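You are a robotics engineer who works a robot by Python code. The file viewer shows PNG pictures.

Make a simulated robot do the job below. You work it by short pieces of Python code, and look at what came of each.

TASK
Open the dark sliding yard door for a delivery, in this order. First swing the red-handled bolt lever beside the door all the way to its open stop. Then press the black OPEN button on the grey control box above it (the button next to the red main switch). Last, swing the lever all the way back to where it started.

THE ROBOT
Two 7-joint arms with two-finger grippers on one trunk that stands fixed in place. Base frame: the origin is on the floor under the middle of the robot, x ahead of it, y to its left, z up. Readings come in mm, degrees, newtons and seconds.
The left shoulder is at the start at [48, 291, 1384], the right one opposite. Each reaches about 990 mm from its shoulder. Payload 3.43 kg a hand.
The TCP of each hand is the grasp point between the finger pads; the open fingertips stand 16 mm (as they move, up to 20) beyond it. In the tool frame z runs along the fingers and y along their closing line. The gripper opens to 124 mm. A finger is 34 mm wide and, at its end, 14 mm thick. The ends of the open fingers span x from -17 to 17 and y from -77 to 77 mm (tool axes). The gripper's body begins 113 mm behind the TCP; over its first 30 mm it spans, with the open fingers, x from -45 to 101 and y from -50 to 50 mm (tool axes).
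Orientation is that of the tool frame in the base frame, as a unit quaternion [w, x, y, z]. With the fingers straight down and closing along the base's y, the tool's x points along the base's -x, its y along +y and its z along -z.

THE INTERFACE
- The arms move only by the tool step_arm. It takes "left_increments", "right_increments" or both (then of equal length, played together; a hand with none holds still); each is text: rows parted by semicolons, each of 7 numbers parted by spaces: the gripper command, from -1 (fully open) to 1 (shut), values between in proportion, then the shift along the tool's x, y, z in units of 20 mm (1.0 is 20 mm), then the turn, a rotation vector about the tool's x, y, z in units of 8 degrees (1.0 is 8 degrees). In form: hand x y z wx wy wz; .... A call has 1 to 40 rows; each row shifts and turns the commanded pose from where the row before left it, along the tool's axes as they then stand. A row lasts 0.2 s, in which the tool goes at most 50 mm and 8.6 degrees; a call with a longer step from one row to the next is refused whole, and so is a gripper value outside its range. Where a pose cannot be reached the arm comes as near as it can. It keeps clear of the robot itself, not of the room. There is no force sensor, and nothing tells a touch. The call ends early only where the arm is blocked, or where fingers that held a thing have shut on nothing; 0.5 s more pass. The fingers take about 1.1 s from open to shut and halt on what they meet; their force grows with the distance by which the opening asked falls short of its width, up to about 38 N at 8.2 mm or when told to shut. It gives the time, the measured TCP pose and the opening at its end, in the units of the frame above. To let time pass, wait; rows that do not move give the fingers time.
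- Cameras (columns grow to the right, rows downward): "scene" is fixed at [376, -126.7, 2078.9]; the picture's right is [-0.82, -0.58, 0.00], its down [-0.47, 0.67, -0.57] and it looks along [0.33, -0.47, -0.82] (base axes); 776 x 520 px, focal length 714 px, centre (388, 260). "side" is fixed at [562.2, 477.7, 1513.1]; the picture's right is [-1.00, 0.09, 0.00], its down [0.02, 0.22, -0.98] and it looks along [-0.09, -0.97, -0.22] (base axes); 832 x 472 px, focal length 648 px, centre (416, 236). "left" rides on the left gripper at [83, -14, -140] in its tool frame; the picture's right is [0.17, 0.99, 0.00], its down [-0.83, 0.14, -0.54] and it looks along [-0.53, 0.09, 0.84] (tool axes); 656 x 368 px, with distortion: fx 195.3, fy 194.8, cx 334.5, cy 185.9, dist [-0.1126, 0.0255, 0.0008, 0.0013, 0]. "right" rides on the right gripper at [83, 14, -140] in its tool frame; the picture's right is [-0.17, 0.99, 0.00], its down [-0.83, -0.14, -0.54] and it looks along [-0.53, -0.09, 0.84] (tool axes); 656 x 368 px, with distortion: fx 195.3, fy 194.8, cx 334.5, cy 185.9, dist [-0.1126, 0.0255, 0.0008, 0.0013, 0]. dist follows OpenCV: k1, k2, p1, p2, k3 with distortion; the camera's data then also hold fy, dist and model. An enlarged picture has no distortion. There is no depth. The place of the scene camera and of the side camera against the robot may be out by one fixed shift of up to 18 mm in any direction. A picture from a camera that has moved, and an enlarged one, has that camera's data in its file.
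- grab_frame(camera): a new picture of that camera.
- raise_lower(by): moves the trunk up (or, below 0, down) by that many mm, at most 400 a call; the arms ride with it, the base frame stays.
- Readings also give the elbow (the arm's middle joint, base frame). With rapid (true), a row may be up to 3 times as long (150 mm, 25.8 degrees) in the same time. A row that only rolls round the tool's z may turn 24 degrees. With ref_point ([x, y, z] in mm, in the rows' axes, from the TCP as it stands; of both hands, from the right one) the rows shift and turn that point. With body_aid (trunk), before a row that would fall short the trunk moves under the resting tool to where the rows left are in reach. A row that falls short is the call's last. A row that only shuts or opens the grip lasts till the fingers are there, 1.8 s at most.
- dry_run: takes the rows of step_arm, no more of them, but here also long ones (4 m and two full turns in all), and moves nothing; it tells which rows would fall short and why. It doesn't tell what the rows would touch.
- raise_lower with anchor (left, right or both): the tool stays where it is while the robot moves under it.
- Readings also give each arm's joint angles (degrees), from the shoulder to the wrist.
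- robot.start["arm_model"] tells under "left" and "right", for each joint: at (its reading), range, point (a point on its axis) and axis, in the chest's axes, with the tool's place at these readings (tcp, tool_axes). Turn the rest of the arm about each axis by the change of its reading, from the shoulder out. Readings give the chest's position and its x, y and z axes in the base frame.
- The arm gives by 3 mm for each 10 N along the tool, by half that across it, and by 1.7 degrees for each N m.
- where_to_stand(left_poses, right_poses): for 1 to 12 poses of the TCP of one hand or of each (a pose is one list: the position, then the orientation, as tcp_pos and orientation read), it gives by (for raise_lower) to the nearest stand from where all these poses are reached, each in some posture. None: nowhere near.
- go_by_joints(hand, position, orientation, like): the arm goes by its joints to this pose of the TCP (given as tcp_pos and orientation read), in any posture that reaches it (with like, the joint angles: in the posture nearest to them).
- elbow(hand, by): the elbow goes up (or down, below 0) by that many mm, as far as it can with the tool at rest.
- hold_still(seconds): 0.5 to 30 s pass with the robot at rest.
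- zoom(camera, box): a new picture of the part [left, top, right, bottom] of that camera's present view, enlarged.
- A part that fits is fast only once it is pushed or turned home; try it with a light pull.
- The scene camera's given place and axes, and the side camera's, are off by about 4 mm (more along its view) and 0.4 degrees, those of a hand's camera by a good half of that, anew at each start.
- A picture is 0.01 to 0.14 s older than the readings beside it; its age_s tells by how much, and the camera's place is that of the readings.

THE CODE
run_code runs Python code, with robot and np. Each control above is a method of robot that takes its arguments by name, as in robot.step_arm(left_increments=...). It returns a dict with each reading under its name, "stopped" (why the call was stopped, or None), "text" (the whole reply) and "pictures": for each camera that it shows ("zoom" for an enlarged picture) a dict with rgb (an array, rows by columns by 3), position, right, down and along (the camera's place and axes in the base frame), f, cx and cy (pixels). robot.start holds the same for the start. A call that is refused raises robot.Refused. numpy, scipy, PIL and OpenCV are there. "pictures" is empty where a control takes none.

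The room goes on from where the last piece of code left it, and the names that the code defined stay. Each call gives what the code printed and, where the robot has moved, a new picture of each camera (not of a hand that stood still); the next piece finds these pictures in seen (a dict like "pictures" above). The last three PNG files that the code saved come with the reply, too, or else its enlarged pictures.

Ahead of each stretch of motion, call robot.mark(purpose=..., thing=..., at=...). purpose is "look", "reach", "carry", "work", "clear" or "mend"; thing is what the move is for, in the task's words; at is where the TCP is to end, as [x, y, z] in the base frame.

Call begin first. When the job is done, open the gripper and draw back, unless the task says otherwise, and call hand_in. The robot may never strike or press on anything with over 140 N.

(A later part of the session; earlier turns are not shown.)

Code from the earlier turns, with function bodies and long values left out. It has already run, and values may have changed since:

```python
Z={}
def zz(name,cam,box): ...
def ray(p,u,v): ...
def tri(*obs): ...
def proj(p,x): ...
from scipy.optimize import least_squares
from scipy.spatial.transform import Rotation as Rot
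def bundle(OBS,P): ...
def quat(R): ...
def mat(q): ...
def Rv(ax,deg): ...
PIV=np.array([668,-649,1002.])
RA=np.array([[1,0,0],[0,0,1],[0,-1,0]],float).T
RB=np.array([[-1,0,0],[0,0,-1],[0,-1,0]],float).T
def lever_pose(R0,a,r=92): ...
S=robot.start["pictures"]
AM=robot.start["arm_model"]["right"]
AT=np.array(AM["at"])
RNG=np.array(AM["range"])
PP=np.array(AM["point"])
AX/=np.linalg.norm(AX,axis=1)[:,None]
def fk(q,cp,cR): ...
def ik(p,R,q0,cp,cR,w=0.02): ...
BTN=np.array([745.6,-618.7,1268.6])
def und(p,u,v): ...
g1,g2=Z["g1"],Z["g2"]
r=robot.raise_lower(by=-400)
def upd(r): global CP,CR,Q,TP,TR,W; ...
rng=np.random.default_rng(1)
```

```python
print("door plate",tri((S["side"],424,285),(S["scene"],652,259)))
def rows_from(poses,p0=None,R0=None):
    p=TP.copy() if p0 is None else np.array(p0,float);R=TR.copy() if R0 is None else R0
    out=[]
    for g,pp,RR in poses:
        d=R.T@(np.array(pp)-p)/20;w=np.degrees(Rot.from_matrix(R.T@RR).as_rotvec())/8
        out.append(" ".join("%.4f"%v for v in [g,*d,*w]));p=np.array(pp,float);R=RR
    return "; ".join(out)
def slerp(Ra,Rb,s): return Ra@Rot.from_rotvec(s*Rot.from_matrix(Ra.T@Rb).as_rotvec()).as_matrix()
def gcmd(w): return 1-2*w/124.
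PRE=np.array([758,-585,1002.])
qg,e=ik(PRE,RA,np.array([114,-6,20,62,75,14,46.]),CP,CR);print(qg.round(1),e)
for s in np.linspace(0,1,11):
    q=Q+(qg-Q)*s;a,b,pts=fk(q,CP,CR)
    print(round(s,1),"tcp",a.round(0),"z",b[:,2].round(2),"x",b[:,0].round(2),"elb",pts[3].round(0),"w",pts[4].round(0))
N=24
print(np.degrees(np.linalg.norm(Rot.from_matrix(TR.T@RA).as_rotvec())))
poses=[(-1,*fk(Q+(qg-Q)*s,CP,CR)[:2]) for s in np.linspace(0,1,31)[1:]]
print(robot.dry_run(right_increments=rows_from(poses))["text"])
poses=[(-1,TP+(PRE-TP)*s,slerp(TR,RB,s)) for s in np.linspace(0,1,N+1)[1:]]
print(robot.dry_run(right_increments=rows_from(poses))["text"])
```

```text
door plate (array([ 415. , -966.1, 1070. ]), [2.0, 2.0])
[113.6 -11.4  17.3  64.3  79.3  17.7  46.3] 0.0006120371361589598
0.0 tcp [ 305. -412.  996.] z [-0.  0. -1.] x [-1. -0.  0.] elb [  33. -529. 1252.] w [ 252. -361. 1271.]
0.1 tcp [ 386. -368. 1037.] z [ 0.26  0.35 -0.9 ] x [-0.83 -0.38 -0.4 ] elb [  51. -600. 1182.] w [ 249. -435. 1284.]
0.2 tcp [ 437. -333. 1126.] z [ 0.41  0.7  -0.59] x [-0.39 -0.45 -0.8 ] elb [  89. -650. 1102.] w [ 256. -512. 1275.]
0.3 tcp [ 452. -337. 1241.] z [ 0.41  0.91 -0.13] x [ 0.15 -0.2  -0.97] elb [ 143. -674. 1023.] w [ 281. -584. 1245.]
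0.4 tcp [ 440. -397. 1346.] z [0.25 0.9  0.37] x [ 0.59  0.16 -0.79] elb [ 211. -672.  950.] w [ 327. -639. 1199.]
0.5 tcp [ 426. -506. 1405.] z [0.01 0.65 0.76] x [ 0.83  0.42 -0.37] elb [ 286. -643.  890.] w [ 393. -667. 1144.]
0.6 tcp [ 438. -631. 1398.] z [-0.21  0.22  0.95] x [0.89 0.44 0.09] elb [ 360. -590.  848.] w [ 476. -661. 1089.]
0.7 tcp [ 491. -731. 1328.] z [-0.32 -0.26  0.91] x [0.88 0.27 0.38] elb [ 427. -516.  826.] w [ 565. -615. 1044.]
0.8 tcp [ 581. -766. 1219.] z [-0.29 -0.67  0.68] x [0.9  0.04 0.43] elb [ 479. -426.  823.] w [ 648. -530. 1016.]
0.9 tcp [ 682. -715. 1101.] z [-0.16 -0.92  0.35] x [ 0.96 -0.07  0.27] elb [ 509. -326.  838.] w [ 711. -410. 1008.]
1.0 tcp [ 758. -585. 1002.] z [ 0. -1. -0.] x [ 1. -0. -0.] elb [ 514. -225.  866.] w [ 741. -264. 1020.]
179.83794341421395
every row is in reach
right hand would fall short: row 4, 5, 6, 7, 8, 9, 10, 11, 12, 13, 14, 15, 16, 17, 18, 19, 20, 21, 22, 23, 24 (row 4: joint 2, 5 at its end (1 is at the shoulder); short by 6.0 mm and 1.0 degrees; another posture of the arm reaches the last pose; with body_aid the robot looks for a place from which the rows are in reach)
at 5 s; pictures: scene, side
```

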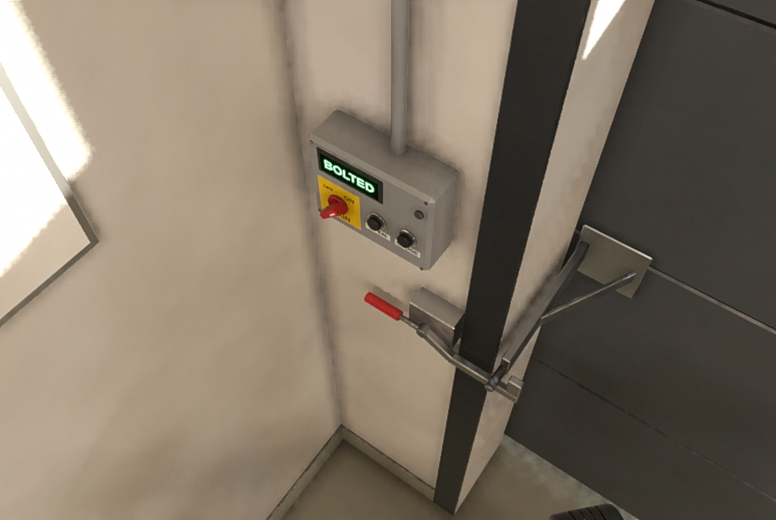

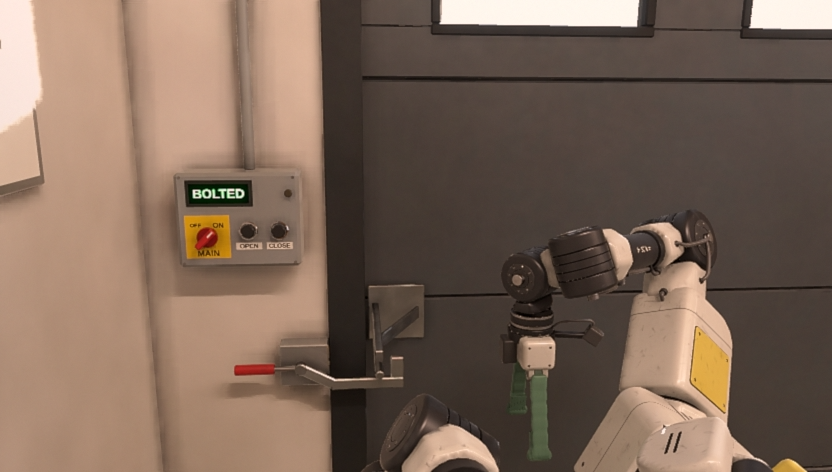

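```python
import time
def fkf(q):
    R=np.eye(3);t=np.zeros(3);pts=np.zeros((7,3));axs=np.zeros((7,3))
    for i in range(7):
        pts[i]=R@PP[i]+t;axs[i]=R@AX[i]
        a=np.radians(q[i]-AT[i]);k=AX[i];K=np.array([[0,-k[2],k[1]],[k[2],0,-k[0]],[-k[1],k[0],0]])
        Qm=np.eye(3)+np.sin(a)*K+(1-np.cos(a))*K@K
        t=t+R@(PP[i]-Qm@PP[i]);R=R@Qm
    return CP+CR@(R@TCP0+t),CR@R@TA0,CP+pts@CR.T,axs@CR.T
TCP0=np.array(AM["tcp"]);TA0=np.array(AM["tool_axes"]).T
def rv(R):
    v=np.array([R[2,1]-R[1,2],R[0,2]-R[2,0],R[1,0]-R[0,1]])/2;s=np.linalg.norm(v)
    return v if s<1e-9 else v/s*np.arctan2(s,(np.trace(R)-1)/2)
def ikl(p,R,q0,marg=12,wm=0.05):
    def res(q):
        a,b,_,_=fkf(q)
        return np.concatenate([a-p,3*np.degrees(rv(b@R.T)),0.03*(q-q0),wm*(np.maximum(0,q-RNG[:,1]+marg)+np.minimum(0,q-RNG[:,0]-marg))])
    def jac(q):
        a,b,pts,axs=fkf(q)
        return np.vstack([np.cross(axs,a-pts).T*np.pi/180,3*axs.T,0.03*np.eye(7),wm*np.diag(((q>RNG[:,1]-marg)|(q<RNG[:,0]+marg))*1.)])
    s=least_squares(res,np.clip(q0,RNG[:,0]+.01,RNG[:,1]-.01),jac=jac,bounds=(RNG[:,0],RNG[:,1]),max_nfev=30)
    return s.x,np.linalg.norm(s.fun[:6])
def sim(poses,q=None,**k):
    q=Q.copy() if q is None else q;out=[];es=[]
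    for g,p,R in poses:
        q,e=ikl(p,R,q,**k);out.append(q);es.append(e)
    return np.array(out),np.array(es)
def margin(q): return np.min(np.minimum(q-RNG[:,0],RNG[:,1]-q))
t0=time.time()
for pitch in (0,20,35,50):
  for yaw in (0,20,35):
    R1=Rv([1,0,0],pitch)@Rv([0,0,1],yaw)@RA
    sols=[]
    for k in range(8):
        q0=Q if k==0 else rng.uniform(RNG[:,0],RNG[:,1])
        q,e=ikl(*lever_pose(R1,0),q0)
        for _ in range(3): q,e=ikl(*lever_pose(R1,0),q,marg=25,wm=.1)
        if e<2 and not any(np.abs(q-s).max()<25 for s in sols): sols.append(q)
    for q in sols:
        qs,es=sim([(0,*lever_pose(R1,a)) for a in range(10,101,10)],q)
        print(pitch,yaw,R1[:,2].round(2),q.round(0),fkf(q)[2][3].round(0),"m",round(margin(q)),"| end",qs[-1].round(0),fkf(qs[-1])[2][3].round(0),"err",es.max().round(1))
print(time.time()-t0)
```

```text
0 0 [ 0. -1.  0.] [116. -11.  31.  66.  65.  22.  40.] [ 519. -235.  879.] m 12 | end [116. -15.  27.  94.  62.  13. 115.] [ 514. -208.  878.] err 0.0
0 20 [ 0.34 -0.94  0.  ] [ 150.   56. -115.   94.   38. -109.  154.] [ 382. -594. 1023.] m 6 | end [100.   9.  -3.  89.  79.   5. 136.] [ 480. -351.  782.] err 108.9
0 20 [ 0.34 -0.94  0.  ] [ -59.  125.  121.   94.  -39. -109. -161.] [ 389. -591.  932.] m 6 | end [  -3.  118.   43.  107.    0. -115.  -80.] [ 309. -623. 1087.] err 53.6
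0 20 [ 0.34 -0.94  0.  ] [ 118.   52.  -51.   92.  -52. -110. -153.] [ 398. -581.  918.] m 5 | end [ 170.   65. -125.  107.   -9. -115.  -77.] [ 311. -628. 1066.] err 54.0
0 20 [ 0.34 -0.94  0.  ] [101.  -4.  15.  90.  64. -13.  33.] [ 488. -271.  789.] m 19 | end [103. -11.  25.  95.  47.  21. 123.] [ 488. -230.  797.] err 0.0
0 35 [ 0.57 -0.82  0.  ] [ 142.   66. -103.  104.   39.  -93.  148.] [ 330. -632.  989.] m 22 | end [ 94.  16.  -7.  85.  76.  12. 146.] [ 451. -395.  755.] err 72.6
0 35 [ 0.57 -0.82  0.  ] [ 95.   2.  12. 102.  59. -35.  34.] [ 464. -315.  750.] m 25 | end [ 95.  -5.  23.  92.  40.  29. 129.] [ 466. -269.  752.] err 0.0
0 35 [ 0.57 -0.82  0.  ] [  1. 146.  25.  98. -84. -53. -63.] [ 393. -495. 1188.] m 0 | end [ 19. 147.   6. 110. -84. -63.  28.] [ 313. -498. 1252.] err 140.3
20 20 [ 0.34 -0.88 -0.32] [ 123.   54.  -61.   92.   21. -110.  150.] [ 394. -588.  937.] m 5 | end [ 89.  20.  -8. 108.  75. -18. 139.] [ 426. -421.  736.] err 47.2
20 20 [ 0.34 -0.88 -0.32] [169. -23. 125.  93.  -6.  12. -22.] [ 456. -165. 1166.] m 0 | end [165. -22. 138. 110. -62. -13.  88.] [ 474. -165. 1135.] err 15.7
20 20 [ 0.34 -0.88 -0.32] [120. -13.  34.  85.  69. -10.  22.] [ 522. -222.  905.] m 10 | end [ 94. -12.  27. 112.  33.  -5. 125.] [ 458. -227.  750.] err 0.0
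20 20 [ 0.34 -0.88 -0.32] [ -49.  125.  104.   90.   40. -112.  138.] [ 395. -588.  964.] m 3 | end [-66. 107. 113. 115.  84. -67. 172.] [ 287. -650.  933.] err 86.3
20 20 [ 0.34 -0.88 -0.32] [ 110.   38.  -16.   88.  -58. -115. -164.] [ 441. -524.  874.] m 0 | end [ 170.   68. -124.  114.  -23. -115.  -60.] [ 297. -637. 1056.] err 8.2
20 35 [ 0.57 -0.77 -0.28] [101.  55. -30. 103.  10. -97. 148.] [ 362. -596.  866.] m 18 | end [ 84.  31. -16. 101.  76.  -8. 156.] [ 386. -481.  733.] err 14.0
20 35 [ 0.57 -0.77 -0.28] [112.  58. -51. 101.  45. -99. 126.] [ 364. -604.  903.] m 16 | end [ 84.  31. -16. 101.  76.  -8. 156.] [ 386. -481.  733.] err 14.0
20 35 [ 0.57 -0.77 -0.28] [ -58.  122.  113.   98.   66. -102.  113.] [ 372. -604.  934.] m 8 | end [-66. 106. 106. 112.  84. -52. 172.] [ 281. -652.  931.] err 93.8
20 35 [ 0.57 -0.77 -0.28] [  8. 140.  31.  97. -75. -38. -72.] [ 349. -528. 1201.] m 7 | end [ 20. 147.   2. 115. -84. -73.  39.] [ 311. -500. 1251.] err 103.7
35 20 [ 0.34 -0.77 -0.54] [ 115.   46.  -33.   88.   10. -113.  149.] [ 423. -554.  903.] m 2 | end [ 81.  38. -14. 117.  75. -36. 154.] [ 360. -521.  743.] err 11.9
35 20 [ 0.34 -0.77 -0.54] [  3. 147.  37.  75. -83. -14. -74.] [ 388. -485. 1203.] m 0 | end [ 22. 147.   3. 120. -84. -71.  46.] [ 299. -500. 1258.] err 49.4
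35 35 [ 0.57 -0.67 -0.47] [ 100.   41.   -8.   99.   -2. -103.  147.] [ 409. -542.  835.] m 12 | end [ 77.  45. -22. 109.  75. -20. 172.] [ 325. -557.  753.] err 0.1
35 35 [ 0.57 -0.67 -0.47] [135. -16.  54.  93.  68. -22.   6.] [ 524. -209.  996.] m 7 | end [ 91. -14.  47. 114.  -6.  -4. 142.] [ 439. -224.  725.] err 0.0
35 35 [ 0.57 -0.67 -0.47] [ 12. 137.  32.  93. -70. -24. -75.] [ 324. -543. 1204.] m 10 | end [  13.  137.   -1.  114.   -2. -115.  -34.] [ 322. -556. 1192.] err 2.7
50 0 [ 0.   -0.64 -0.77] [150.  11. 134.   4. -80.  94. -99.] [ 513. -389. 1052.] m 2 | end [155.   8. 145.   2. -84.  59. -19.] [ 511. -363. 1083.] err 203.6
50 20 [ 0.34 -0.6  -0.72] [  6. 147.  32.  68. -77.   3. -79.] [ 374. -487. 1216.] m 0 | end [ 27. 145. -16. 124.  -9. -94. -14.] [ 270. -521. 1256.] err 0.1
50 20 [ 0.34 -0.6  -0.72] [156. -12.  77.  71.  68.  12.  13.] [ 501. -245. 1120.] m 11 | end [107. -19.  68. 124. -30. -39. 149.] [ 486. -197.  810.] err 0.1
50 35 [ 0.57 -0.53 -0.63] [ 106.   32.    4.   93.   -6. -109.  146.] [ 448. -499.  844.] m 6 | end [ 79.   1.  39. 117.  -6. -12. 168.] [ 387. -318.  668.] err 0.0
50 35 [ 0.57 -0.53 -0.63] [ 107.   39.   -9.   92.   23. -110.  129.] [ 432. -528.  858.] m 5 | end [ 84.  -5.  48. 117. -16. -13. 164.] [ 414. -281.  690.] err 0.0
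50 35 [ 0.57 -0.53 -0.63] [153. -14.  73.  86.  69. -11.   3.] [ 507. -232. 1100.] m 9 | end [135. -15. 113. 112. -79. -28. 143.] [ 527. -219.  963.] err 0.1
2.835742950439453
at 5 s; pictures: none, as the robot has not moved
```

```python
BOX={"pillar":([540,-1200,0],[1000,-698,2500]),"bracket":([430,-970,985],[535,-660,1040]),"hook":([475,-660,955],[790,-622,1018]),"block":([615,-700,960],[707,-660,1044]),
"box":([658,-700,1200],[868,-598,1370]),"front":([925,-1000,0],[1200,1000,2500]),"cab":([420,100,0],[860,650,920]),"door":([-1000,-1100,0],[600,-965,2500])}
CAPS={"lhand":([434,-128,880],[480,-108,990],22),"lbody":([485,-58,1005],[533,-58,1112],65),"lfore":([533,-58,1150],[461,229,1190],70),"torso":([-80,0,760],[110,0,960],190),"head":([250,0,1100],[300,0,1160],120)}
def spheres(q):
    a,R,p,_=fkf(q);S_=[]
    for s in(.5,.75,1): S_.append((*(p[1]+(p[3]-p[1])*s),75))
    for s in(.33,.66,1): S_.append((*(p[3]+(p[4]-p[3])*s),60))
    S_+= [(*p[5],60),(*p[6],55)]
    for v,r_ in(([0,0,-130],58),([90,14,-140],38),([0,68,5],20),([0,-68,5],20),([0,55,-50],22),([0,-55,-50],22)): S_.append((*(a+R@np.array(v,float)),r_))
    return np.array(S_),a,R
def clear(q,skip=()):
    S_,a,R=spheres(q);c=S_[:,:3];out={}
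    for n,(lo,hi) in BOX.items():
        if n in skip: continue
        d=np.maximum(np.array(lo)-c,c-np.array(hi));out[n]=np.min(np.linalg.norm(np.maximum(d,0),axis=1)+np.minimum(d.max(1),0)-S_[:,3])
    for n,(u,v,r_) in CAPS.items():
        u=np.array(u,float);v=np.array(v,float);s=np.clip((c-u)@(v-u)/((v-u)@(v-u)),0,1)
        out[n]=np.min(np.linalg.norm(c-u-s[:,None]*(v-u),axis=1)-r_-S_[:,3])
    return out,a,R
YAW=12
RG=Rv([0,0,1],YAW)@RA
GP=PIV+[92,0,0]
PRE=GP-RG[:,2]*70
qg=np.array([105,-4,15,80,70,-3,38.])
for _ in range(3): qg,e=ikl(PRE,RG,qg,marg=20)
print(qg.round(0),e,fkf(qg)[2][3].round(0),{k:round(v) for k,v in clear(qg)[0].items()})
from scipy.optimize import minimize
def path(qm): return [Q+(qm-Q)*s for s in np.linspace(0,1,13)]+[qm+(qg-qm)*s for s in np.linspace(0,1,7)[1:]]
def cost(qm):
    c=0;ps=[];Rs=[]
    pa=path(qm)
    for i,q in enumerate(pa):
        o,a,R=clear(q);ps.append(a);Rs.append(R)
        if 0<i<len(pa)-1:
            for n,v in o.items(): c+=0.5*max(0,(70 if n in BOX else 45)-v)**2
    ps=np.array(ps);c+=np.linalg.norm(np.diff(ps,axis=0),axis=1).sum()
    c+=1.5*sum(np.degrees(np.linalg.norm(rv(Rs[i].T@Rs[i+1]))) for i in range(len(Rs)-1))
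    u,v=ps[0],ps[12];s=np.clip((ps[:13]-u)@(v-u)/((v-u)@(v-u)),0,1);dev=np.linalg.norm(ps[:13]-u-s[:,None]*(v-u),axis=1).max()
    c+=max(0,dev-160)**2+max(0,min(u[2],v[2])-30-ps[:13,2].min())**2
    return c+np.linalg.norm(qm-Q)+np.linalg.norm(qg-qm)
t0=time.time();best=[]
for q0 in([85,10,20,115,10,-10,50],[80,20,10,120,0,-30,80]):
    s=minimize(cost,np.array(q0,float),method="L-BFGS-B",bounds=[(a+12,b-12) for a,b in RNG],options=dict(maxiter=40,eps=1e-3));best.append((s.fun,s.x));print(s.fun,s.x.round(0),time.time()-t0)
qm=min(best,key=lambda b:b[0])[1]
for q in path(qm):
    o,a,R=clear(q);n=min(o,key=o.get);print(q.round(0),a.round(0),R[:,2].round(2),fkf(q)[2][3].round(0),n,round(o[n]))
```

```text
[103. -13.  13.  87.  71.   3.  33.] 0.007313441518143549 [ 488. -214.  805.] {'pillar': 93, 'bracket': 206, 'hook': 22, 'block': 68, 'box': 111, 'front': 83, 'cab': 239, 'door': 387, 'lhand': 18, 'lbody': 103, 'lfore': 158, 'torso': 70, 'head': 142}
2019.6224993208468 [ 38.  -6. -18. 132.  22. -36.  62.] 7.158456802368164
2009.910573180617 [ 38.  -6. -21. 129.  27. -32.  63.] 14.275397777557373
[ 72. 140.  20. 136. -84.  68. 136.] [ 305. -412.  996.] [-0.  0. -1.] [  33. -529. 1252.] torso 173
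[ 69. 128.  17. 135. -74.  60. 130.] [ 361. -402.  959.] [ 0.06  0.18 -0.98] [  72. -589. 1205.] hook 163
[ 66. 116.  13. 134. -65.  52. 124.] [ 414. -371.  926.] [ 0.13  0.39 -0.91] [ 111. -634. 1144.] hook 157
[ 64. 104.  10. 134. -56.  43. 118.] [ 461. -328.  905.] [ 0.19  0.61 -0.77] [ 146. -664. 1072.] hook 116
[ 61.  91.   7. 133. -47.  35. 112.] [ 502. -281.  899.] [ 0.26  0.79 -0.56] [ 175. -676.  993.] lhand 78
[ 58.  79.   3. 133. -38.  26. 105.] [ 539. -241.  906.] [ 0.33  0.89 -0.3 ] [ 196. -670.  910.] lhand 51
[ 55.  67.  -0. 132. -28.  18.  99.] [ 574. -216.  919.] [ 0.42  0.91 -0.03] [ 208. -646.  829.] lhand 46
[ 52.  55.  -4. 132. -19.  10.  93.] [ 608. -207.  930.] [0.53 0.82 0.21] [ 212. -605.  754.] lbody 59
[ 49.  43.  -7. 131. -10.   1.  87.] [ 640. -214.  929.] [0.67 0.64 0.38] [ 207. -550.  689.] lbody 82
[ 47.  30. -10. 131.  -1.  -7.  81.] [ 668. -226.  908.] [0.8  0.42 0.43] [ 195. -482.  638.] lhand 96
[ 44.  18. -14. 130.   8. -16.  75.] [ 687. -235.  866.] [0.91 0.2  0.36] [ 178. -405.  603.] lhand 98
[ 41.   6. -17. 130.  18. -24.  69.] [ 693. -230.  809.] [0.98 0.04 0.19] [ 158. -323.  586.] torso 80
[ 38.  -6. -21. 129.  27. -32.  63.] [ 686. -202.  748.] [ 1.   -0.04 -0.04] [ 139. -239.  588.] torso 39
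[ 49.  -7. -15. 122.  34. -26.  58.] [ 740. -283.  795.] [ 0.96 -0.26  0.07] [ 212. -235.  594.] torso 50
[ 60.  -8.  -9. 115.  42. -21.  53.] [ 773. -364.  847.] [ 0.87 -0.48  0.15] [ 282. -231.  614.] torso 59
[ 71.  -9.  -4. 108.  49. -15.  48.] [ 785. -440.  897.] [ 0.72 -0.67  0.19] [ 347. -227.  646.] torso 65
[ 82. -10.   2. 101.  56.  -9.  43.] [ 780. -503.  940.] [ 0.55 -0.82  0.18] [ 404. -223.  690.] torso 67
[ 93. -12.   7.  94.  64.  -3.  38.] [ 765. -551.  974.] [ 0.37 -0.92  0.11] [ 452. -218.  744.] lhand 50
[103. -13.  13.  87.  71.   3.  33.] [ 745. -581. 1002.] [ 0.21 -0.98  0.  ] [ 488. -214.  805.] lhand 18
at 5 s; pictures: none, as the robot has not moved
```

```python
YAW=22
RG=Rv([0,0,1],YAW)@RA
PRE=GP-RG[:,2]*70
qg=np.array([101,-4,10,90,68,-13,33.])
for _ in range(3): qg,e=ikl(PRE,RG,qg,marg=15)
print(qg.round(0),e,fkf(qg)[2][3].round(0),{k:round(v) for k,v in clear(qg)[0].items()})
for yaw in (0,10,20):
  for pitch in (0,-15):
    for roll in (0,45,90):
        Rb=Rv([0,0,1],yaw)@Rv([1,0,0],pitch)@Rv([0,-1,0],roll)@RA
        q=qg.copy();q[6]+=roll
        for _ in range(3): q,e=ikl(BTN-Rb[:,2]*50,Rb,q,marg=12)
        o=clear(q)[0];print(yaw,pitch,roll,q.round(0),round(e,1),fkf(q)[2][3].round(0),round(o["lhand"]),round(o["lbody"]))
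def cost(qm):
    c=0;ps=[];Rs=[]
    pa=path(qm)
    for i,q in enumerate(pa):
        o,a,R=clear(q);ps.append(a);Rs.append(R)
        if 0<i<len(pa)-1:
            for n,v in o.items(): c+=0.5*max(0,(65 if n in BOX else 65)-v)**2
    ps=np.array(ps);c+=3*np.linalg.norm(np.diff(ps,axis=0),axis=1).sum()
    c+=1.5*sum(np.degrees(np.linalg.norm(rv(Rs[i].T@Rs[i+1]))) for i in range(len(Rs)-1))
    u,v=ps[0],ps[12];s=np.clip((ps[:13]-u)@(v-u)/((v-u)@(v-u)),0,1);dev=np.linalg.norm(ps[:13]-u-s[:,None]*(v-u),axis=1).max()
    c+=max(0,dev-160)**2+max(0,min(u[2],v[2])-30-ps[:13,2].min())**2
    return c+np.linalg.norm(qm-Q)+np.linalg.norm(qg-qm)
t0=time.time();best=[]
for q0 in([85,10,20,115,10,-10,50],[60,40,0,125,0,-50,80],[90,30,0,120,-10,-70,80]):
    s=minimize(cost,np.array(q0,float),method="L-BFGS-B",bounds=[(a+8,b-8) for a,b in RNG],options=dict(maxiter=40,eps=1e-3));best.append((s.fun,s.x));print(s.fun,s.x.round(0),time.time()-t0)
qm=min(best,key=lambda b:b[0])[1]
for q in path(qm):
    o,a,R=clear(q);n=min(o,key=o.get);print(q.round(0),a.round(0),R[:,2].round(2),fkf(q)[2][3].round(0),n,round(o[n]))
```

```text
[ 97.  -9.   9. 100.  70. -12.  27.] 0.001214508609743423 [ 472. -235.  769.] {'pillar': 89, 'bracket': 189, 'hook': 19, 'block': 61, 'box': 110, 'front': 122, 'cab': 260, 'door': 380, 'lhand': 45, 'lbody': 116, 'lfore': 156, 'torso': 78, 'head': 160}
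0 0 0 [152. -14.  40.  40.  73.  39.  31.] 0.0 [ 502. -221. 1109.] 68 25
0 0 45 [152. -14.  40.  40.  73.  39.  76.] 0.0 [ 502. -221. 1109.] 68 25
0 0 90 [152. -14.  40.  40.  73.  39. 121.] 0.0 [ 502. -221. 1109.] 68 25
0 -15 0 [132.  -8.  11.  57.  72.  21.  32.] 0.0 [ 531. -243.  987.] 47 52
0 -15 45 [132.  -8.  11.  57.  72.  21.  77.] 0.0 [ 531. -243.  987.] 47 52
0 -15 90 [132.  -8.  11.  57.  72.  21. 122.] 0.0 [ 531. -243.  987.] 47 52
10 0 0 [140. -13.  19.  62.  75.  11.  21.] 0.0 [ 520. -215. 1042.] 29 18
10 0 45 [140. -13.  19.  62.  75.  11.  66.] 0.0 [ 520. -215. 1042.] 29 18
10 0 90 [140. -13.  19.  62.  75.  11. 111.] 0.0 [ 520. -215. 1042.] 29 18
10 -15 0 [125.  -6.   4.  75.  70.   4.  25.] 0.0 [ 531. -255.  939.] 50 73
10 -15 45 [125.  -6.   4.  75.  70.   4.  70.] 0.0 [ 531. -255.  939.] 50 73
10 -15 90 [125.  -6.   4.  74.  70.   4. 115.] 0.0 [ 531. -255.  939.] 50 73
20 0 0 [136. -12.  15.  77.  74.  -4.  11.] 0.0 [ 525. -218. 1013.] 24 23
20 0 45 [136. -12.  15.  77.  74.  -4.  56.] 0.0 [ 525. -218. 1013.] 24 23
20 0 90 [136. -12.  15.  77.  74.  -4. 101.] 0.0 [ 525. -218. 1013.] 24 23
20 -15 0 [121.  -5.   4.  88.  66. -10.  19.] 0.0 [ 529. -261.  912.] 50 87
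20 -15 45 [121.  -5.   4.  88.  66. -10.  64.] 0.0 [ 529. -261.  912.] 50 87
20 -15 90 [121.  -5.   4.  88.  66. -10. 109.] 0.0 [ 529. -261.  912.] 50 87
3868.00868159788 [ 46.  -1. -24. 123.  40.   7. 151.] 3.1012394428253174
3851.5334426640725 [ 68. -11.  10. 136. -27. -61. 142.] 7.078338146209717
3843.438749295393 [ 63.  -9.   5. 136. -17. -55. 144.] 10.332365989685059
[ 72. 140.  20. 136. -84.  68. 136.] [ 305. -412.  996.] [-0.  0. -1.] [  33. -529. 1252.] torso 173
[ 71. 128.  19. 136. -78.  58. 137.] [ 361. -412.  969.] [ 0.13  0.13 -0.98] [  64. -589. 1202.] hook 157
[ 71. 115.  18. 136. -73.  48. 137.] [ 418. -393.  947.] [ 0.26  0.29 -0.92] [  98. -635. 1139.] hook 150
[ 70. 103.  16. 136. -67.  38. 138.] [ 472. -360.  938.] [ 0.38  0.46 -0.8 ] [ 135. -665. 1069.] lhand 140
[ 69.  90.  15. 136. -61.  27. 139.] [ 520. -322.  942.] [ 0.48  0.62 -0.62] [ 172. -676.  993.] lhand 113
[ 68.  78.  14. 136. -56.  17. 139.] [ 560. -287.  960.] [ 0.56  0.73 -0.39] [ 206. -669.  916.] bracket 95
[ 68.  65.  13. 136. -50.   7. 140.] [ 595. -262.  986.] [ 0.62  0.77 -0.14] [ 238. -644.  842.] bracket 85
[ 67.  53.  11. 136. -45.  -3. 141.] [ 624. -250. 1013.] [0.68 0.72 0.09] [ 265. -602.  773.] hook 91
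[ 66.  40.  10. 136. -39. -14. 142.] [ 650. -250. 1032.] [0.74 0.61 0.28] [ 285. -545.  714.] lhand 93
[ 65.  28.   9. 136. -33. -24. 142.] [ 674. -258. 1038.] [0.81 0.45 0.38] [ 300. -476.  667.] lhand 79
[ 65.  15.   8. 136. -28. -34. 143.] [ 695. -266. 1028.] [0.87 0.29 0.39] [ 307. -398.  635.] lhand 73
[ 64.   3.   6. 136. -22. -44. 144.] [ 712. -264. 1002.] [0.94 0.16 0.32] [ 307. -315.  620.] lbody 70
[ 63.  -9.   5. 136. -17. -55. 144.] [ 722. -245.  967.] [0.98 0.1  0.18] [ 302. -231.  621.] torso 62
[ 69.  -9.   6. 130.  -2. -48. 125.] [ 753. -304. 1009.] [ 0.96 -0.05  0.28] [ 336. -232.  638.] torso 66
[ 74.  -9.   6. 124.  12. -40. 105.] [ 773. -371. 1037.] [ 0.91 -0.25  0.34] [ 368. -232.  659.] torso 69
[ 80.  -9.   7. 118.  27. -33.  86.] [ 782. -440. 1049.] [ 0.82 -0.46  0.34] [ 398. -233.  682.] torso 72
[ 86.  -9.   7. 112.  41. -26.  66.] [ 778. -503. 1045.] [ 0.7  -0.65  0.28] [ 426. -234.  708.] torso 74
[ 92.  -9.   8. 106.  56. -19.  46.] [ 761. -552. 1028.] [ 0.55 -0.82  0.16] [ 451. -234.  737.] hook 47
[ 97.  -9.   9. 100.  70. -12.  27.] [ 734. -584. 1002.] [ 0.37 -0.93 -0.  ] [ 472. -235.  769.] hook 19
at 5 s; pictures: none, as the robot has not moved
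```

```python
qm=np.array([64,-5,5,134,-14,-52,135.])
mn=[]
for s in np.linspace(0,1,41):
    o,a,R=clear(Q+(qm-Q)*s);n=min(o,key=o.get);mn.append((round(o[n]),n))
print(min(mn))
pm,Rm,_,_=fkf(qm)
if min(mn)[0]>55:
    robot.mark(purpose="reach",thing="red-handled bolt lever",at=[760,-649,1002])
    r=robot.go_by_joints(hand="right",position=[float(v) for v in pm],orientation=quat(Rm),like=[float(v) for v in qm])
    print(r["text"]);upd(r)
```

```text
(75, 'torso')
Traceback (most recent call last):
  File "code17", line 10, in <module>
    r=robot.go_by_joints(hand="right",position=[float(v) for v in pm],orientation=quat(Rm),like=[float(v) for v in qm])
Refused: it found no way there; nothing moved
at 5 s; pictures: scene, side
```

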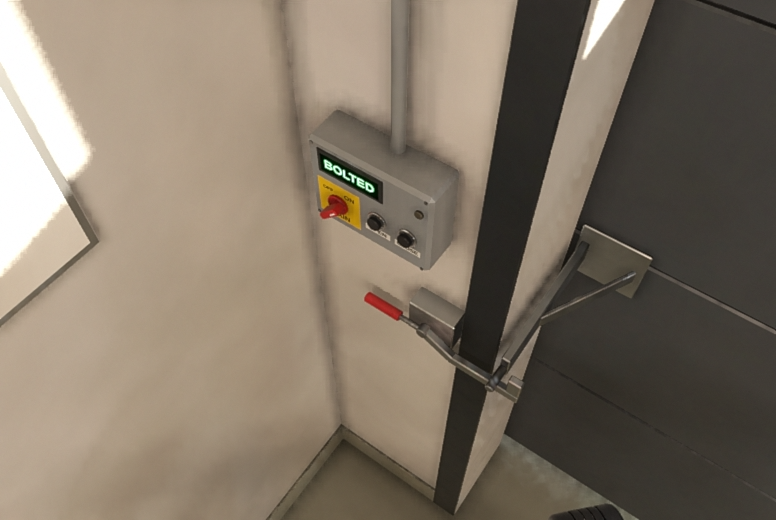

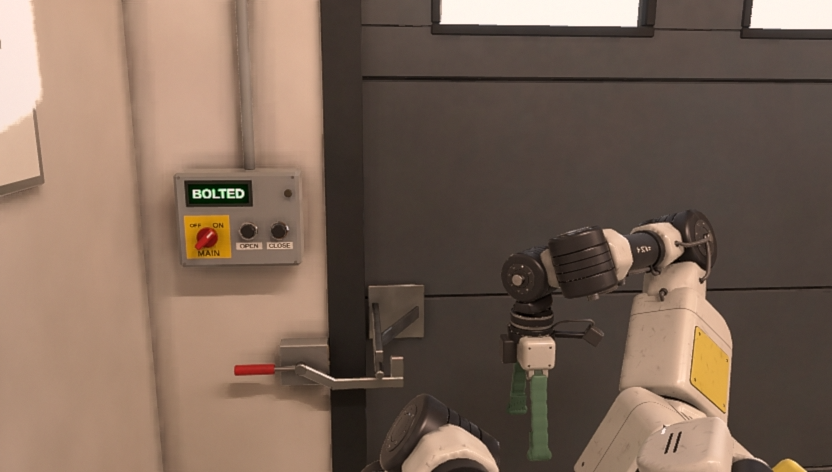

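```python
from scipy.interpolate import CubicSpline
def jpath(qs,ts,N):
    cs=CubicSpline(ts,np.array(qs),bc_type="natural");return [cs(t) for t in np.linspace(0,ts[-1],N+1)[1:]]
qs=[Q+(qm-Q)*s for s in np.linspace(0,1,23)[1:]]+[qm+(qg-qm)*s for s in np.linspace(0,1,18)[1:]]
poses=[(-1,*fkf(q)[:2]) for q in qs]
d=robot.dry_run(right_increments=rows_from(poses));print(d["text"],d.keys())
qq,es=sim(poses)
for q,e,q0 in zip(qq,es,qs):
    o,a,R=clear(q);n=min(o,key=o.get);print(q.round(0),round(e,1),a.round(0),fkf(q)[2][3].round(0),fkf(q0)[2][3].round(0),n,round(o[n]))
```

```text
every row is in reach dict_keys(['stopped', 'text', 'every row is in reach', 'pictures'])
[ 73. 137.  16. 136. -76.  63. 136.] 0.0 [ 335. -414.  982.] [  37. -549. 1236.] [  48. -562. 1227.] hook 174
[ 73. 131.  14. 135. -72.  58. 136.] 0.0 [ 366. -410.  968.] [  51. -578. 1210.] [  65. -592. 1198.] hook 155
[ 73. 124.  13. 135. -69.  52. 136.] 0.0 [ 397. -401.  957.] [  68. -605. 1181.] [  83. -618. 1166.] hook 149
[ 73. 118.  12. 135. -65.  47. 136.] 0.0 [ 428. -388.  949.] [  86. -629. 1148.] [ 102. -639. 1131.] hook 151
[ 73. 111.  10. 135. -62.  41. 136.] 0.0 [ 458. -371.  944.] [ 105. -648. 1113.] [ 122. -656. 1095.] lhand 151
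[ 74. 105.   8. 135. -59.  36. 136.] 0.0 [ 486. -352.  944.] [ 125. -663. 1075.] [ 141. -668. 1056.] lhand 134
[ 76.  97.   6. 135. -57.  30. 136.] 0.0 [ 512. -332.  948.] [ 148. -673. 1031.] [ 161. -675. 1016.] lhand 120
[ 74.  86.  11. 135. -60.  25. 135.] 0.0 [ 536. -312.  956.] [ 185. -676.  970.] [ 180. -676.  976.] lhand 109
[ 71.  79.  13. 135. -58.  19. 135.] 0.0 [ 558. -295.  967.] [ 206. -671.  926.] [ 199. -673.  935.] bracket 96
[ 70.  73.  13. 135. -54.  14. 135.] 0.0 [ 578. -280.  981.] [ 222. -661.  888.] [ 217. -664.  895.] bracket 86
[ 68.  67.  13. 135. -50.   8. 135.] 0.0 [ 596. -269.  996.] [ 236. -648.  852.] [ 233. -650.  855.] bracket 81
[ 68.  61.  12. 135. -46.   3. 135.] 0.0 [ 613. -262. 1011.] [ 249. -631.  817.] [ 249. -631.  818.] hook 82
[ 67.  55.  11. 135. -42.  -3. 135.] 0.0 [ 629. -259. 1025.] [ 262. -610.  784.] [ 263. -608.  782.] hook 84
[ 67.  49.  10. 135. -38.  -8. 135.] 0.0 [ 644. -260. 1037.] [ 272. -585.  753.] [ 276. -581.  749.] hook 92
[ 66.  43.   9. 135. -34. -14. 135.] 0.0 [ 658. -264. 1045.] [ 282. -557.  725.] [ 286. -549.  718.] lhand 104
[ 66.  37.   7. 134. -30. -19. 136.] 0.0 [ 672. -269. 1049.] [ 290. -527.  699.] [ 295. -514.  692.] lhand 96
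[ 65.  31.   6. 134. -26. -24. 136.] 0.0 [ 685. -275. 1047.] [ 297. -493.  677.] [ 302. -477.  669.] lhand 90
[ 65.  25.   5. 134. -22. -30. 136.] 0.0 [ 697. -281. 1041.] [ 302. -458.  658.] [ 308. -436.  650.] lhand 87
[ 65.  19.   3. 134. -18. -35. 136.] 0.0 [ 709. -284. 1029.] [ 305. -421.  643.] [ 311. -394.  635.] lbody 84
[ 64.  14.   2. 134. -14. -41. 136.] 0.0 [ 719. -283. 1013.] [ 308. -384.  631.] [ 312. -350.  626.] lbody 81
[ 64.   8.   0. 134. -10. -46. 136.] 0.0 [ 727. -278.  993.] [ 308. -346.  623.] [ 311. -306.  621.] lbody 79
[ 64.   3.  -1. 134.  -6. -52. 137.] 0.0 [ 733. -266.  971.] [ 308. -308.  619.] [ 309. -261.  621.] lbody 76
[ 66.   2.  -0. 132.  -2. -50. 131.] 0.0 [ 744. -286.  988.] [ 320. -302.  625.] [ 321. -259.  626.] lbody 89
[ 68.   1.   1. 130.   2. -47. 124.] 0.0 [ 753. -307. 1003.] [ 331. -295.  630.] [ 332. -258.  633.] torso 92
[ 70.  -0.   1. 128.   6. -45. 118.] 0.0 [ 761. -329. 1016.] [ 342. -290.  637.] [ 344. -256.  639.] torso 91
[ 71.  -1.   2. 126.  10. -43. 112.] 0.0 [ 767. -352. 1028.] [ 354. -285.  644.] [ 355. -255.  646.] torso 90
[ 73.  -2.   2. 124.  15. -41. 105.] 0.0 [ 773. -376. 1037.] [ 365. -281.  651.] [ 366. -253.  654.] torso 89
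[ 75.  -2.   3. 122.  20. -38.  99.] 0.0 [ 777. -399. 1044.] [ 375. -277.  659.] [ 376. -252.  662.] torso 88
[ 77.  -3.   3. 120.  24. -36.  92.] 0.0 [ 779. -423. 1050.] [ 386. -273.  667.] [ 387. -250.  670.] torso 88
[ 79.  -4.   4. 118.  29. -34.  86.] 0.0 [ 780. -446. 1053.] [ 396. -270.  675.] [ 397. -249.  678.] front 86
[ 81.  -4.   4. 116.  34. -32.  79.] 0.0 [ 780. -468. 1054.] [ 406. -267.  684.] [ 407. -247.  687.] torso 86
[ 83.  -5.   4. 114.  39. -29.  73.] 0.0 [ 778. -489. 1052.] [ 415. -264.  693.] [ 416. -246.  696.] torso 86
[ 85.  -5.   5. 112.  43. -27.  66.] 0.0 [ 775. -509. 1049.] [ 425. -261.  703.] [ 425. -244.  706.] torso 85
[ 87.  -5.   5. 110.  48. -25.  60.] 0.0 [ 771. -527. 1045.] [ 434. -257.  713.] [ 434. -242.  716.] hook 76
[ 89.  -6.   5. 108.  53. -23.  53.] 0.0 [ 766. -543. 1038.] [ 442. -254.  723.] [ 442. -241.  726.] hook 56
[ 91.  -6.   6. 106.  58. -20.  47.] 0.0 [ 760. -557. 1031.] [ 450. -251.  734.] [ 450. -239.  736.] hook 41
[ 93.  -7.   6. 104.  62. -18.  40.] 0.0 [ 752. -568. 1022.] [ 458. -248.  745.] [ 458. -238.  747.] hook 28
[ 95.  -8.   7. 102.  67. -15.  34.] 0.0 [ 743. -578. 1012.] [ 466. -245.  756.] [ 465. -236.  757.] hook 20
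[ 97.  -8.   7. 100.  71. -13.  27.] 0.0 [ 734. -584. 1002.] [ 473. -241.  767.] [ 472. -235.  769.] hook 19
at 5 s; pictures: scene, side
```

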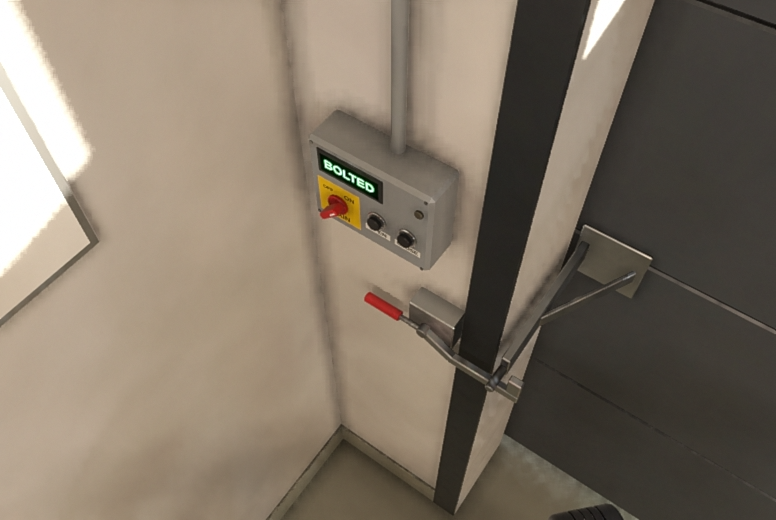

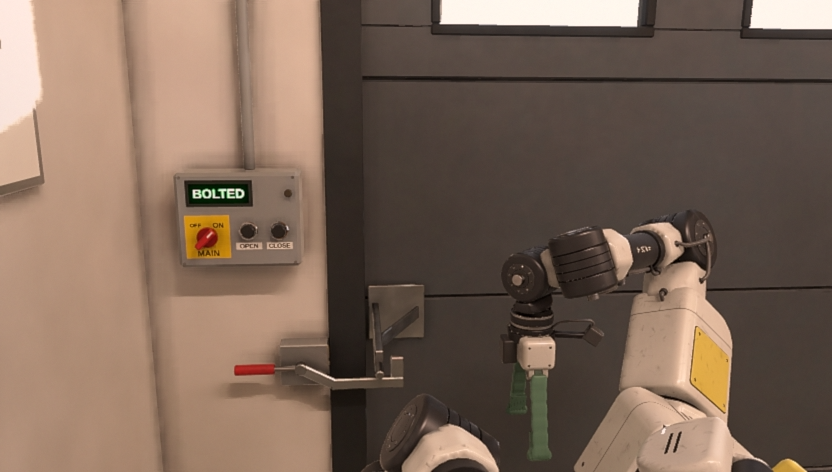

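```python
def go(poses,show=True):
    global r,CMDP,CMDR
    r=robot.step_arm(right_increments=rows_from(poses,CMDP,CMDR));upd(r)
    CMDP,CMDR=np.array(poses[-1][1],float),poses[-1][2]
    if show: print("t",r["clock"],"stopped",r["stopped"],"tcp",TP,"err",(TP-CMDP).round(1),"rot err",np.degrees(rv(TR@CMDR.T)).round(1),"w",W,"q",Q,"elb",r["right_elbow"],"chest",CP)
    return r
CMDP,CMDR=TP.copy(),TR.copy()
qa=qs[15]
def second(qa,N=21):
    qc=qa+(qs[20]-qs[15])+0.25*(qg-qs[20])
    qb=[(1-s)**2*qa+2*s*(1-s)*qc+s*s*qg for s in np.linspace(0,1,N+1)[1:]]
    return qb
qb=second(qa)
for q in qb[::2]:
    o,a,R=clear(q);n=min(o,key=o.get);print(a.round(0),n,round(o[n]))
p1=[(gcmd(124-30*(i+1)/16),*fkf(q)[:2]) for i,q in enumerate(qs[:16])]
p2=[(gcmd(94-40*(i+1)/len(qb)),*fkf(q)[:2]) for i,q in enumerate(qb)]
p2[-1]=(gcmd(54),PRE,RG)
d=robot.dry_run(right_increments=rows_from(p1+p2));print(d["text"])
st=[np.degrees(np.linalg.norm(rv(a[2].T@b[2]))) for a,b in zip((p1+p2)[:-1],(p1+p2)[1:])];print(np.round(st,1))
if "every row" in d["text"] and max(st)<8.5:
    go(p1)
    el=np.linalg.norm(np.array(r["right_elbow"])-fkf(qa)[2][3]);print("elbow off plan",el)
    if r["stopped"] is None and el<90 and np.linalg.norm(TP-CMDP)<6:
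        go(p2)
```

```text
[ 680. -281. 1064.] lhand 100
[ 694. -309. 1091.] lbody 112
[ 707. -344. 1110.] lbody 125
[ 719. -381. 1122.] torso 131
[ 731. -421. 1126.] torso 120
[ 740. -460. 1121.] torso 110
[ 748. -496. 1109.] box 84
[ 753. -529. 1089.] box 65
[ 753. -556. 1064.] hook 39
[ 748. -575. 1034.] hook 20
[ 734. -584. 1002.] hook 19
every row is in reach
[7.6 7.7 7.8 7.9 8.  8.2 8.3 8.4 8.6 8.7 8.8 9.  9.1 9.3 9.4 5.3 5.2 5.
 4.9 4.8 4.8 4.7 4.7 4.7 4.7 4.8 5.  5.2 5.4 5.7 6.1 6.5 7.  7.4 8.  8.5]
at 5 s; pictures: scene, side
```

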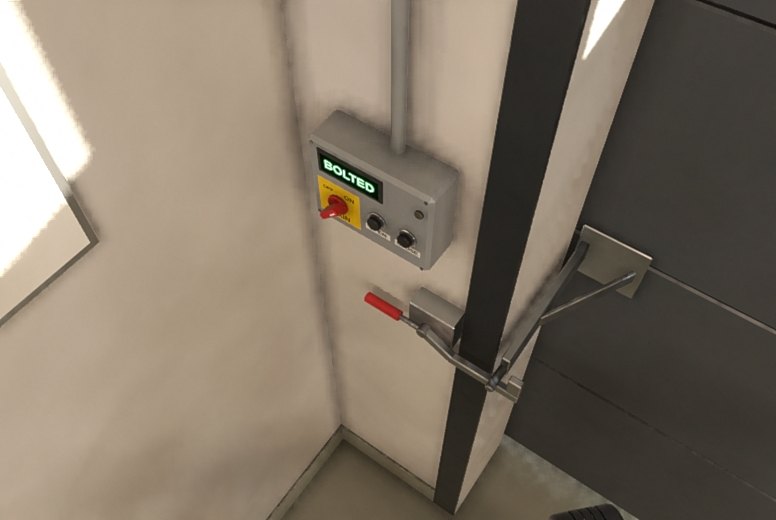

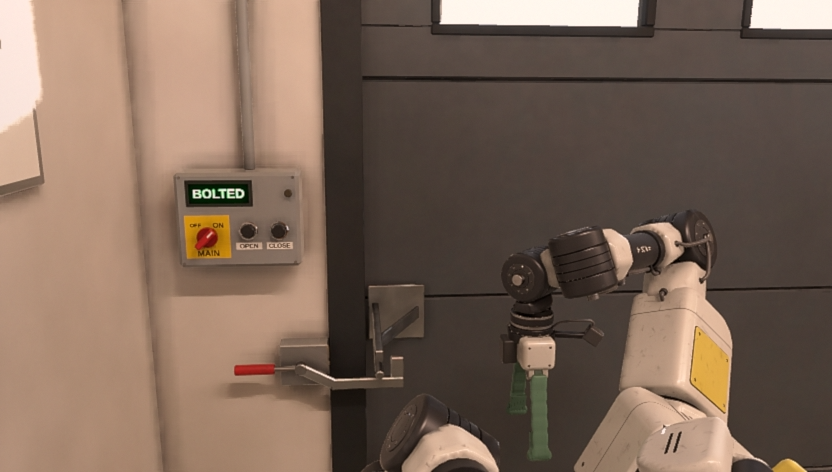

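```python
qa=qs[14]
p1=[(gcmd(124-30*s),*fkf(Q+(qa-Q)*s)[:2]) for s in np.linspace(0,1,19)[1:]]
pa,Ra=p1[-1][1],p1[-1][2]
def bez(c,s):
    c=[np.array(x,float) for x in c]
    while len(c)>1: c=[a+(b-a)*s for a,b in zip(c[:-1],c[1:])]
    return c[0]
p2=[(gcmd(94-40*s),bez([pa,pa+[90,-20,10],[735,-450,1005],PRE],s),slerp(Ra,RG,s)) for s in np.linspace(0,1,21)[1:]]
qq,es=sim(p1+p2);ok=True
for i,(q,e) in enumerate(zip(qq,es)):
    o,a,R=clear(q);n=min(o,key=o.get)
    if i>=17: print(q.round(0),round(e,1),a.round(0),fkf(q)[2][3].round(0),n,round(o[n]))
    if e>1 or (o[n]<45 and i<len(qq)-4) or o[n]<10: ok=False
d=robot.dry_run(right_increments=rows_from(p1+p2));print(d["text"],ok)
st=[np.degrees(np.linalg.norm(rv(a[2].T@b[2]))) for a,b in zip((p1+p2)[:-1],(p1+p2)[1:])];print(np.round(st,1))
if ok and "every row" in d["text"] and max(st)<8.5:
    go(p1)
    el=np.linalg.norm(np.array(r["right_elbow"])-fkf(qa)[2][3]);print("elbow off plan",el)
    if r["stopped"] is None and el<70 and np.linalg.norm(TP-CMDP)<6:
        go(p2)
```

```text
[ 66.  42.   9. 134. -35. -14. 135.] 0.0 [ 658. -264. 1045.] [ 284. -554.  722.] lhand 104
[ 67.  40.   7. 135. -33. -21. 133.] 0.0 [ 671. -268. 1046.] [ 293. -540.  713.] lhand 97
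[ 68.  36.   6. 136. -31. -28. 130.] 0.0 [ 682. -274. 1046.] [ 302. -523.  702.] lhand 93
[ 68.  33.   5. 136. -29. -34. 126.] 0.0 [ 692. -282. 1046.] [ 310. -502.  690.] lhand 92
[ 69.  29.   4. 136. -25. -40. 120.] 0.0 [ 701. -292. 1044.] [ 317. -477.  677.] lhand 93
[ 69.  23.   3. 136. -20. -45. 111.] 0.0 [ 708. -303. 1043.] [ 323. -446.  663.] lbody 96
[ 68.  17.   3. 136. -13. -49. 101.] 0.0 [ 714. -316. 1041.] [ 329. -407.  649.] lbody 100
[ 69.  10.   3. 135.  -4. -51.  87.] 0.0 [ 720. -331. 1038.] [ 335. -361.  639.] lbody 106
[ 69.   3.   2. 135.   6. -52.  72.] 0.0 [ 724. -346. 1035.] [ 341. -312.  637.] torso 100
[ 71.  -4.   2. 134.  15. -51.  58.] 0.0 [ 727. -363. 1032.] [ 349. -269.  641.] lhand 83
[ 72.  -9.   3. 132.  24. -48.  47.] 0.0 [ 730. -381. 1028.] [ 357. -234.  651.] lhand 64
[ 74. -12.   3. 131.  31. -45.  39.] 0.0 [ 732. -400. 1025.] [ 366. -214.  661.] lhand 46
[ 76. -13.   2. 129.  39. -41.  33.] 0.0 [ 734. -419. 1021.] [ 376. -207.  670.] lhand 37
[ 78. -13.   2. 127.  45. -38.  29.] 0.0 [ 735. -439. 1018.] [ 386. -206.  679.] lhand 33
[ 81. -13.   2. 124.  50. -34.  27.] 0.0 [ 735. -460. 1014.] [ 398. -208.  688.] lhand 35
[ 83. -12.   2. 121.  55. -30.  25.] 0.0 [ 735. -480. 1011.] [ 409. -210.  698.] lhand 40
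[ 85. -12.   3. 118.  59. -27.  25.] 0.0 [ 735. -501. 1009.] [ 421. -214.  709.] lhand 49
[ 88. -12.   4. 114.  62. -23.  24.] 0.0 [ 735. -522. 1006.] [ 434. -217.  722.] lhand 53
[ 91. -11.   6. 110.  65. -19.  25.] 0.0 [ 734. -543. 1004.] [ 446. -220.  736.] hook 53
[ 94. -11.   8. 106.  67. -15.  25.] 0.0 [ 734. -564. 1003.] [ 459. -225.  752.] hook 35
[ 98. -10.   9. 100.  69. -12.  26.] 0.0 [ 734. -584. 1002.] [ 472. -231.  770.] hook 19
every row is in reach False
[6.4 6.4 6.5 6.5 6.6 6.7 6.8 6.9 7.  7.  7.1 7.2 7.3 7.4 7.5 7.6 7.8 5.3
 5.3 5.3 5.3 5.3 5.3 5.3 5.3 5.3 5.3 5.3 5.3 5.3 5.3 5.3 5.3 5.3 5.3 5.3
 5.3]
at 5 s; pictures: scene, side
```

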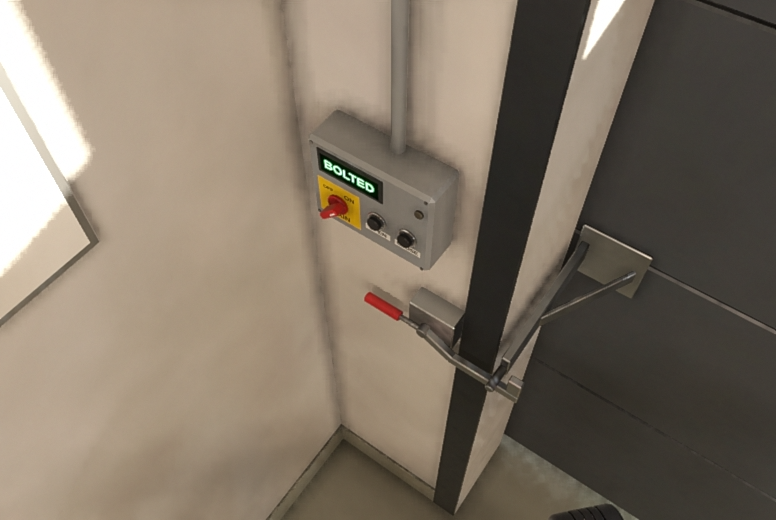

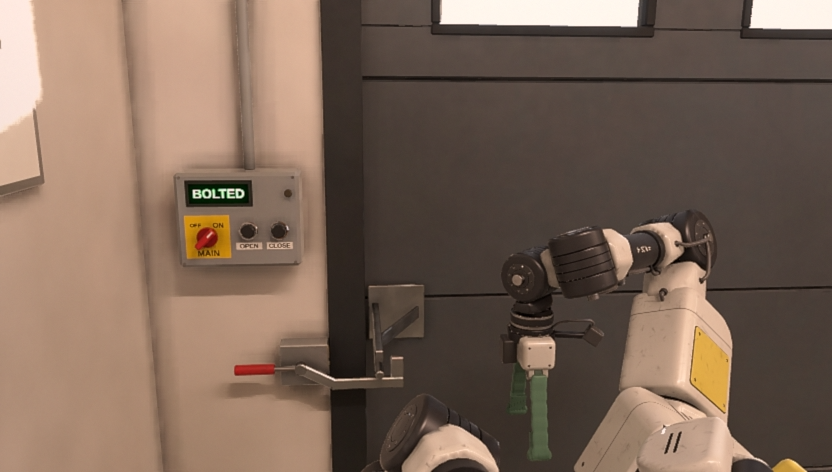

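```python
p2=[(gcmd(94-40*s),bez([pa,pa+[100,-35,10],[745,-510,1005],PRE],s),slerp(Ra,RG,s)) for s in np.linspace(0,1,19)[1:]]
qq,es=sim(p1+p2);ok=True
for i,(q,e) in enumerate(zip(qq,es)):
    o,a,R=clear(q);n=min(o,key=o.get)
    if i>=17: print(a.round(0),fkf(q)[2][3].round(0),n,round(o[n]))
    if e>1 or (o[n]<40 and i<len(qq)-4) or o[n]<10: ok=False
d=robot.dry_run(right_increments=rows_from(p1+p2));print(d["text"],ok)
if ok and "every row" in d["text"]:
    go(p1)
    el=np.linalg.norm(np.array(r["right_elbow"])-fkf(qa)[2][3]);print("elbow off plan",el)
    if r["stopped"] is None and el<70 and np.linalg.norm(TP-CMDP)<6:
        go(p2)
        zz("h1","right",[230,60,430,240]);zz("h2","side",[200,310,420,440]);zz("h3","scene",[300,250,500,400])
```

```text
[ 658. -264. 1045.] [ 284. -554.  722.] lhand 104
[ 674. -271. 1046.] [ 294. -539.  712.] lhand 100
[ 687. -281. 1046.] [ 302. -522.  701.] lhand 99
[ 699. -294. 1045.] [ 309. -501.  689.] lhand 102
[ 709. -310. 1044.] [ 316. -477.  676.] lhand 108
[ 718. -327. 1042.] [ 322. -447.  663.] lbody 115
[ 725. -346. 1039.] [ 328. -411.  650.] lbody 125
[ 730. -366. 1036.] [ 336. -370.  643.] torso 122
[ 735. -387. 1032.] [ 346. -330.  641.] torso 107
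[ 738. -409. 1028.] [ 358. -294.  646.] torso 94
[ 740. -431. 1024.] [ 371. -266.  656.] torso 84
[ 741. -454. 1020.] [ 383. -246.  667.] lhand 72
[ 741. -476. 1017.] [ 396. -232.  680.] lhand 64
[ 741. -497. 1013.] [ 408. -223.  693.] lhand 61
[ 740. -518. 1010.] [ 420. -219.  706.] lhand 64
[ 739. -537. 1007.] [ 433. -219.  720.] hook 55
[ 737. -555. 1005.] [ 446. -220.  736.] hook 41
[ 736. -571. 1003.] [ 459. -221.  753.] hook 29
[ 734. -584. 1002.] [ 472. -223.  772.] hook 19
every row is in reach True
t 9.6 stopped None tcp [ 658.6 -264.8 1045.6] err [ 0.5 -1.3  0.8] rot err [-0.2  0.  -0.1] w 92.6 q [ 83.1  77.3 -37.2 134.8  10.8 -12.8 139.7] elb [233.4, -661.1, 908.3] chest [ 1.345e+02 -1.000e-01  9.830e+02]
elbow off plan 228.2078284813009
at 10 s; pictures: scene, right, side
```

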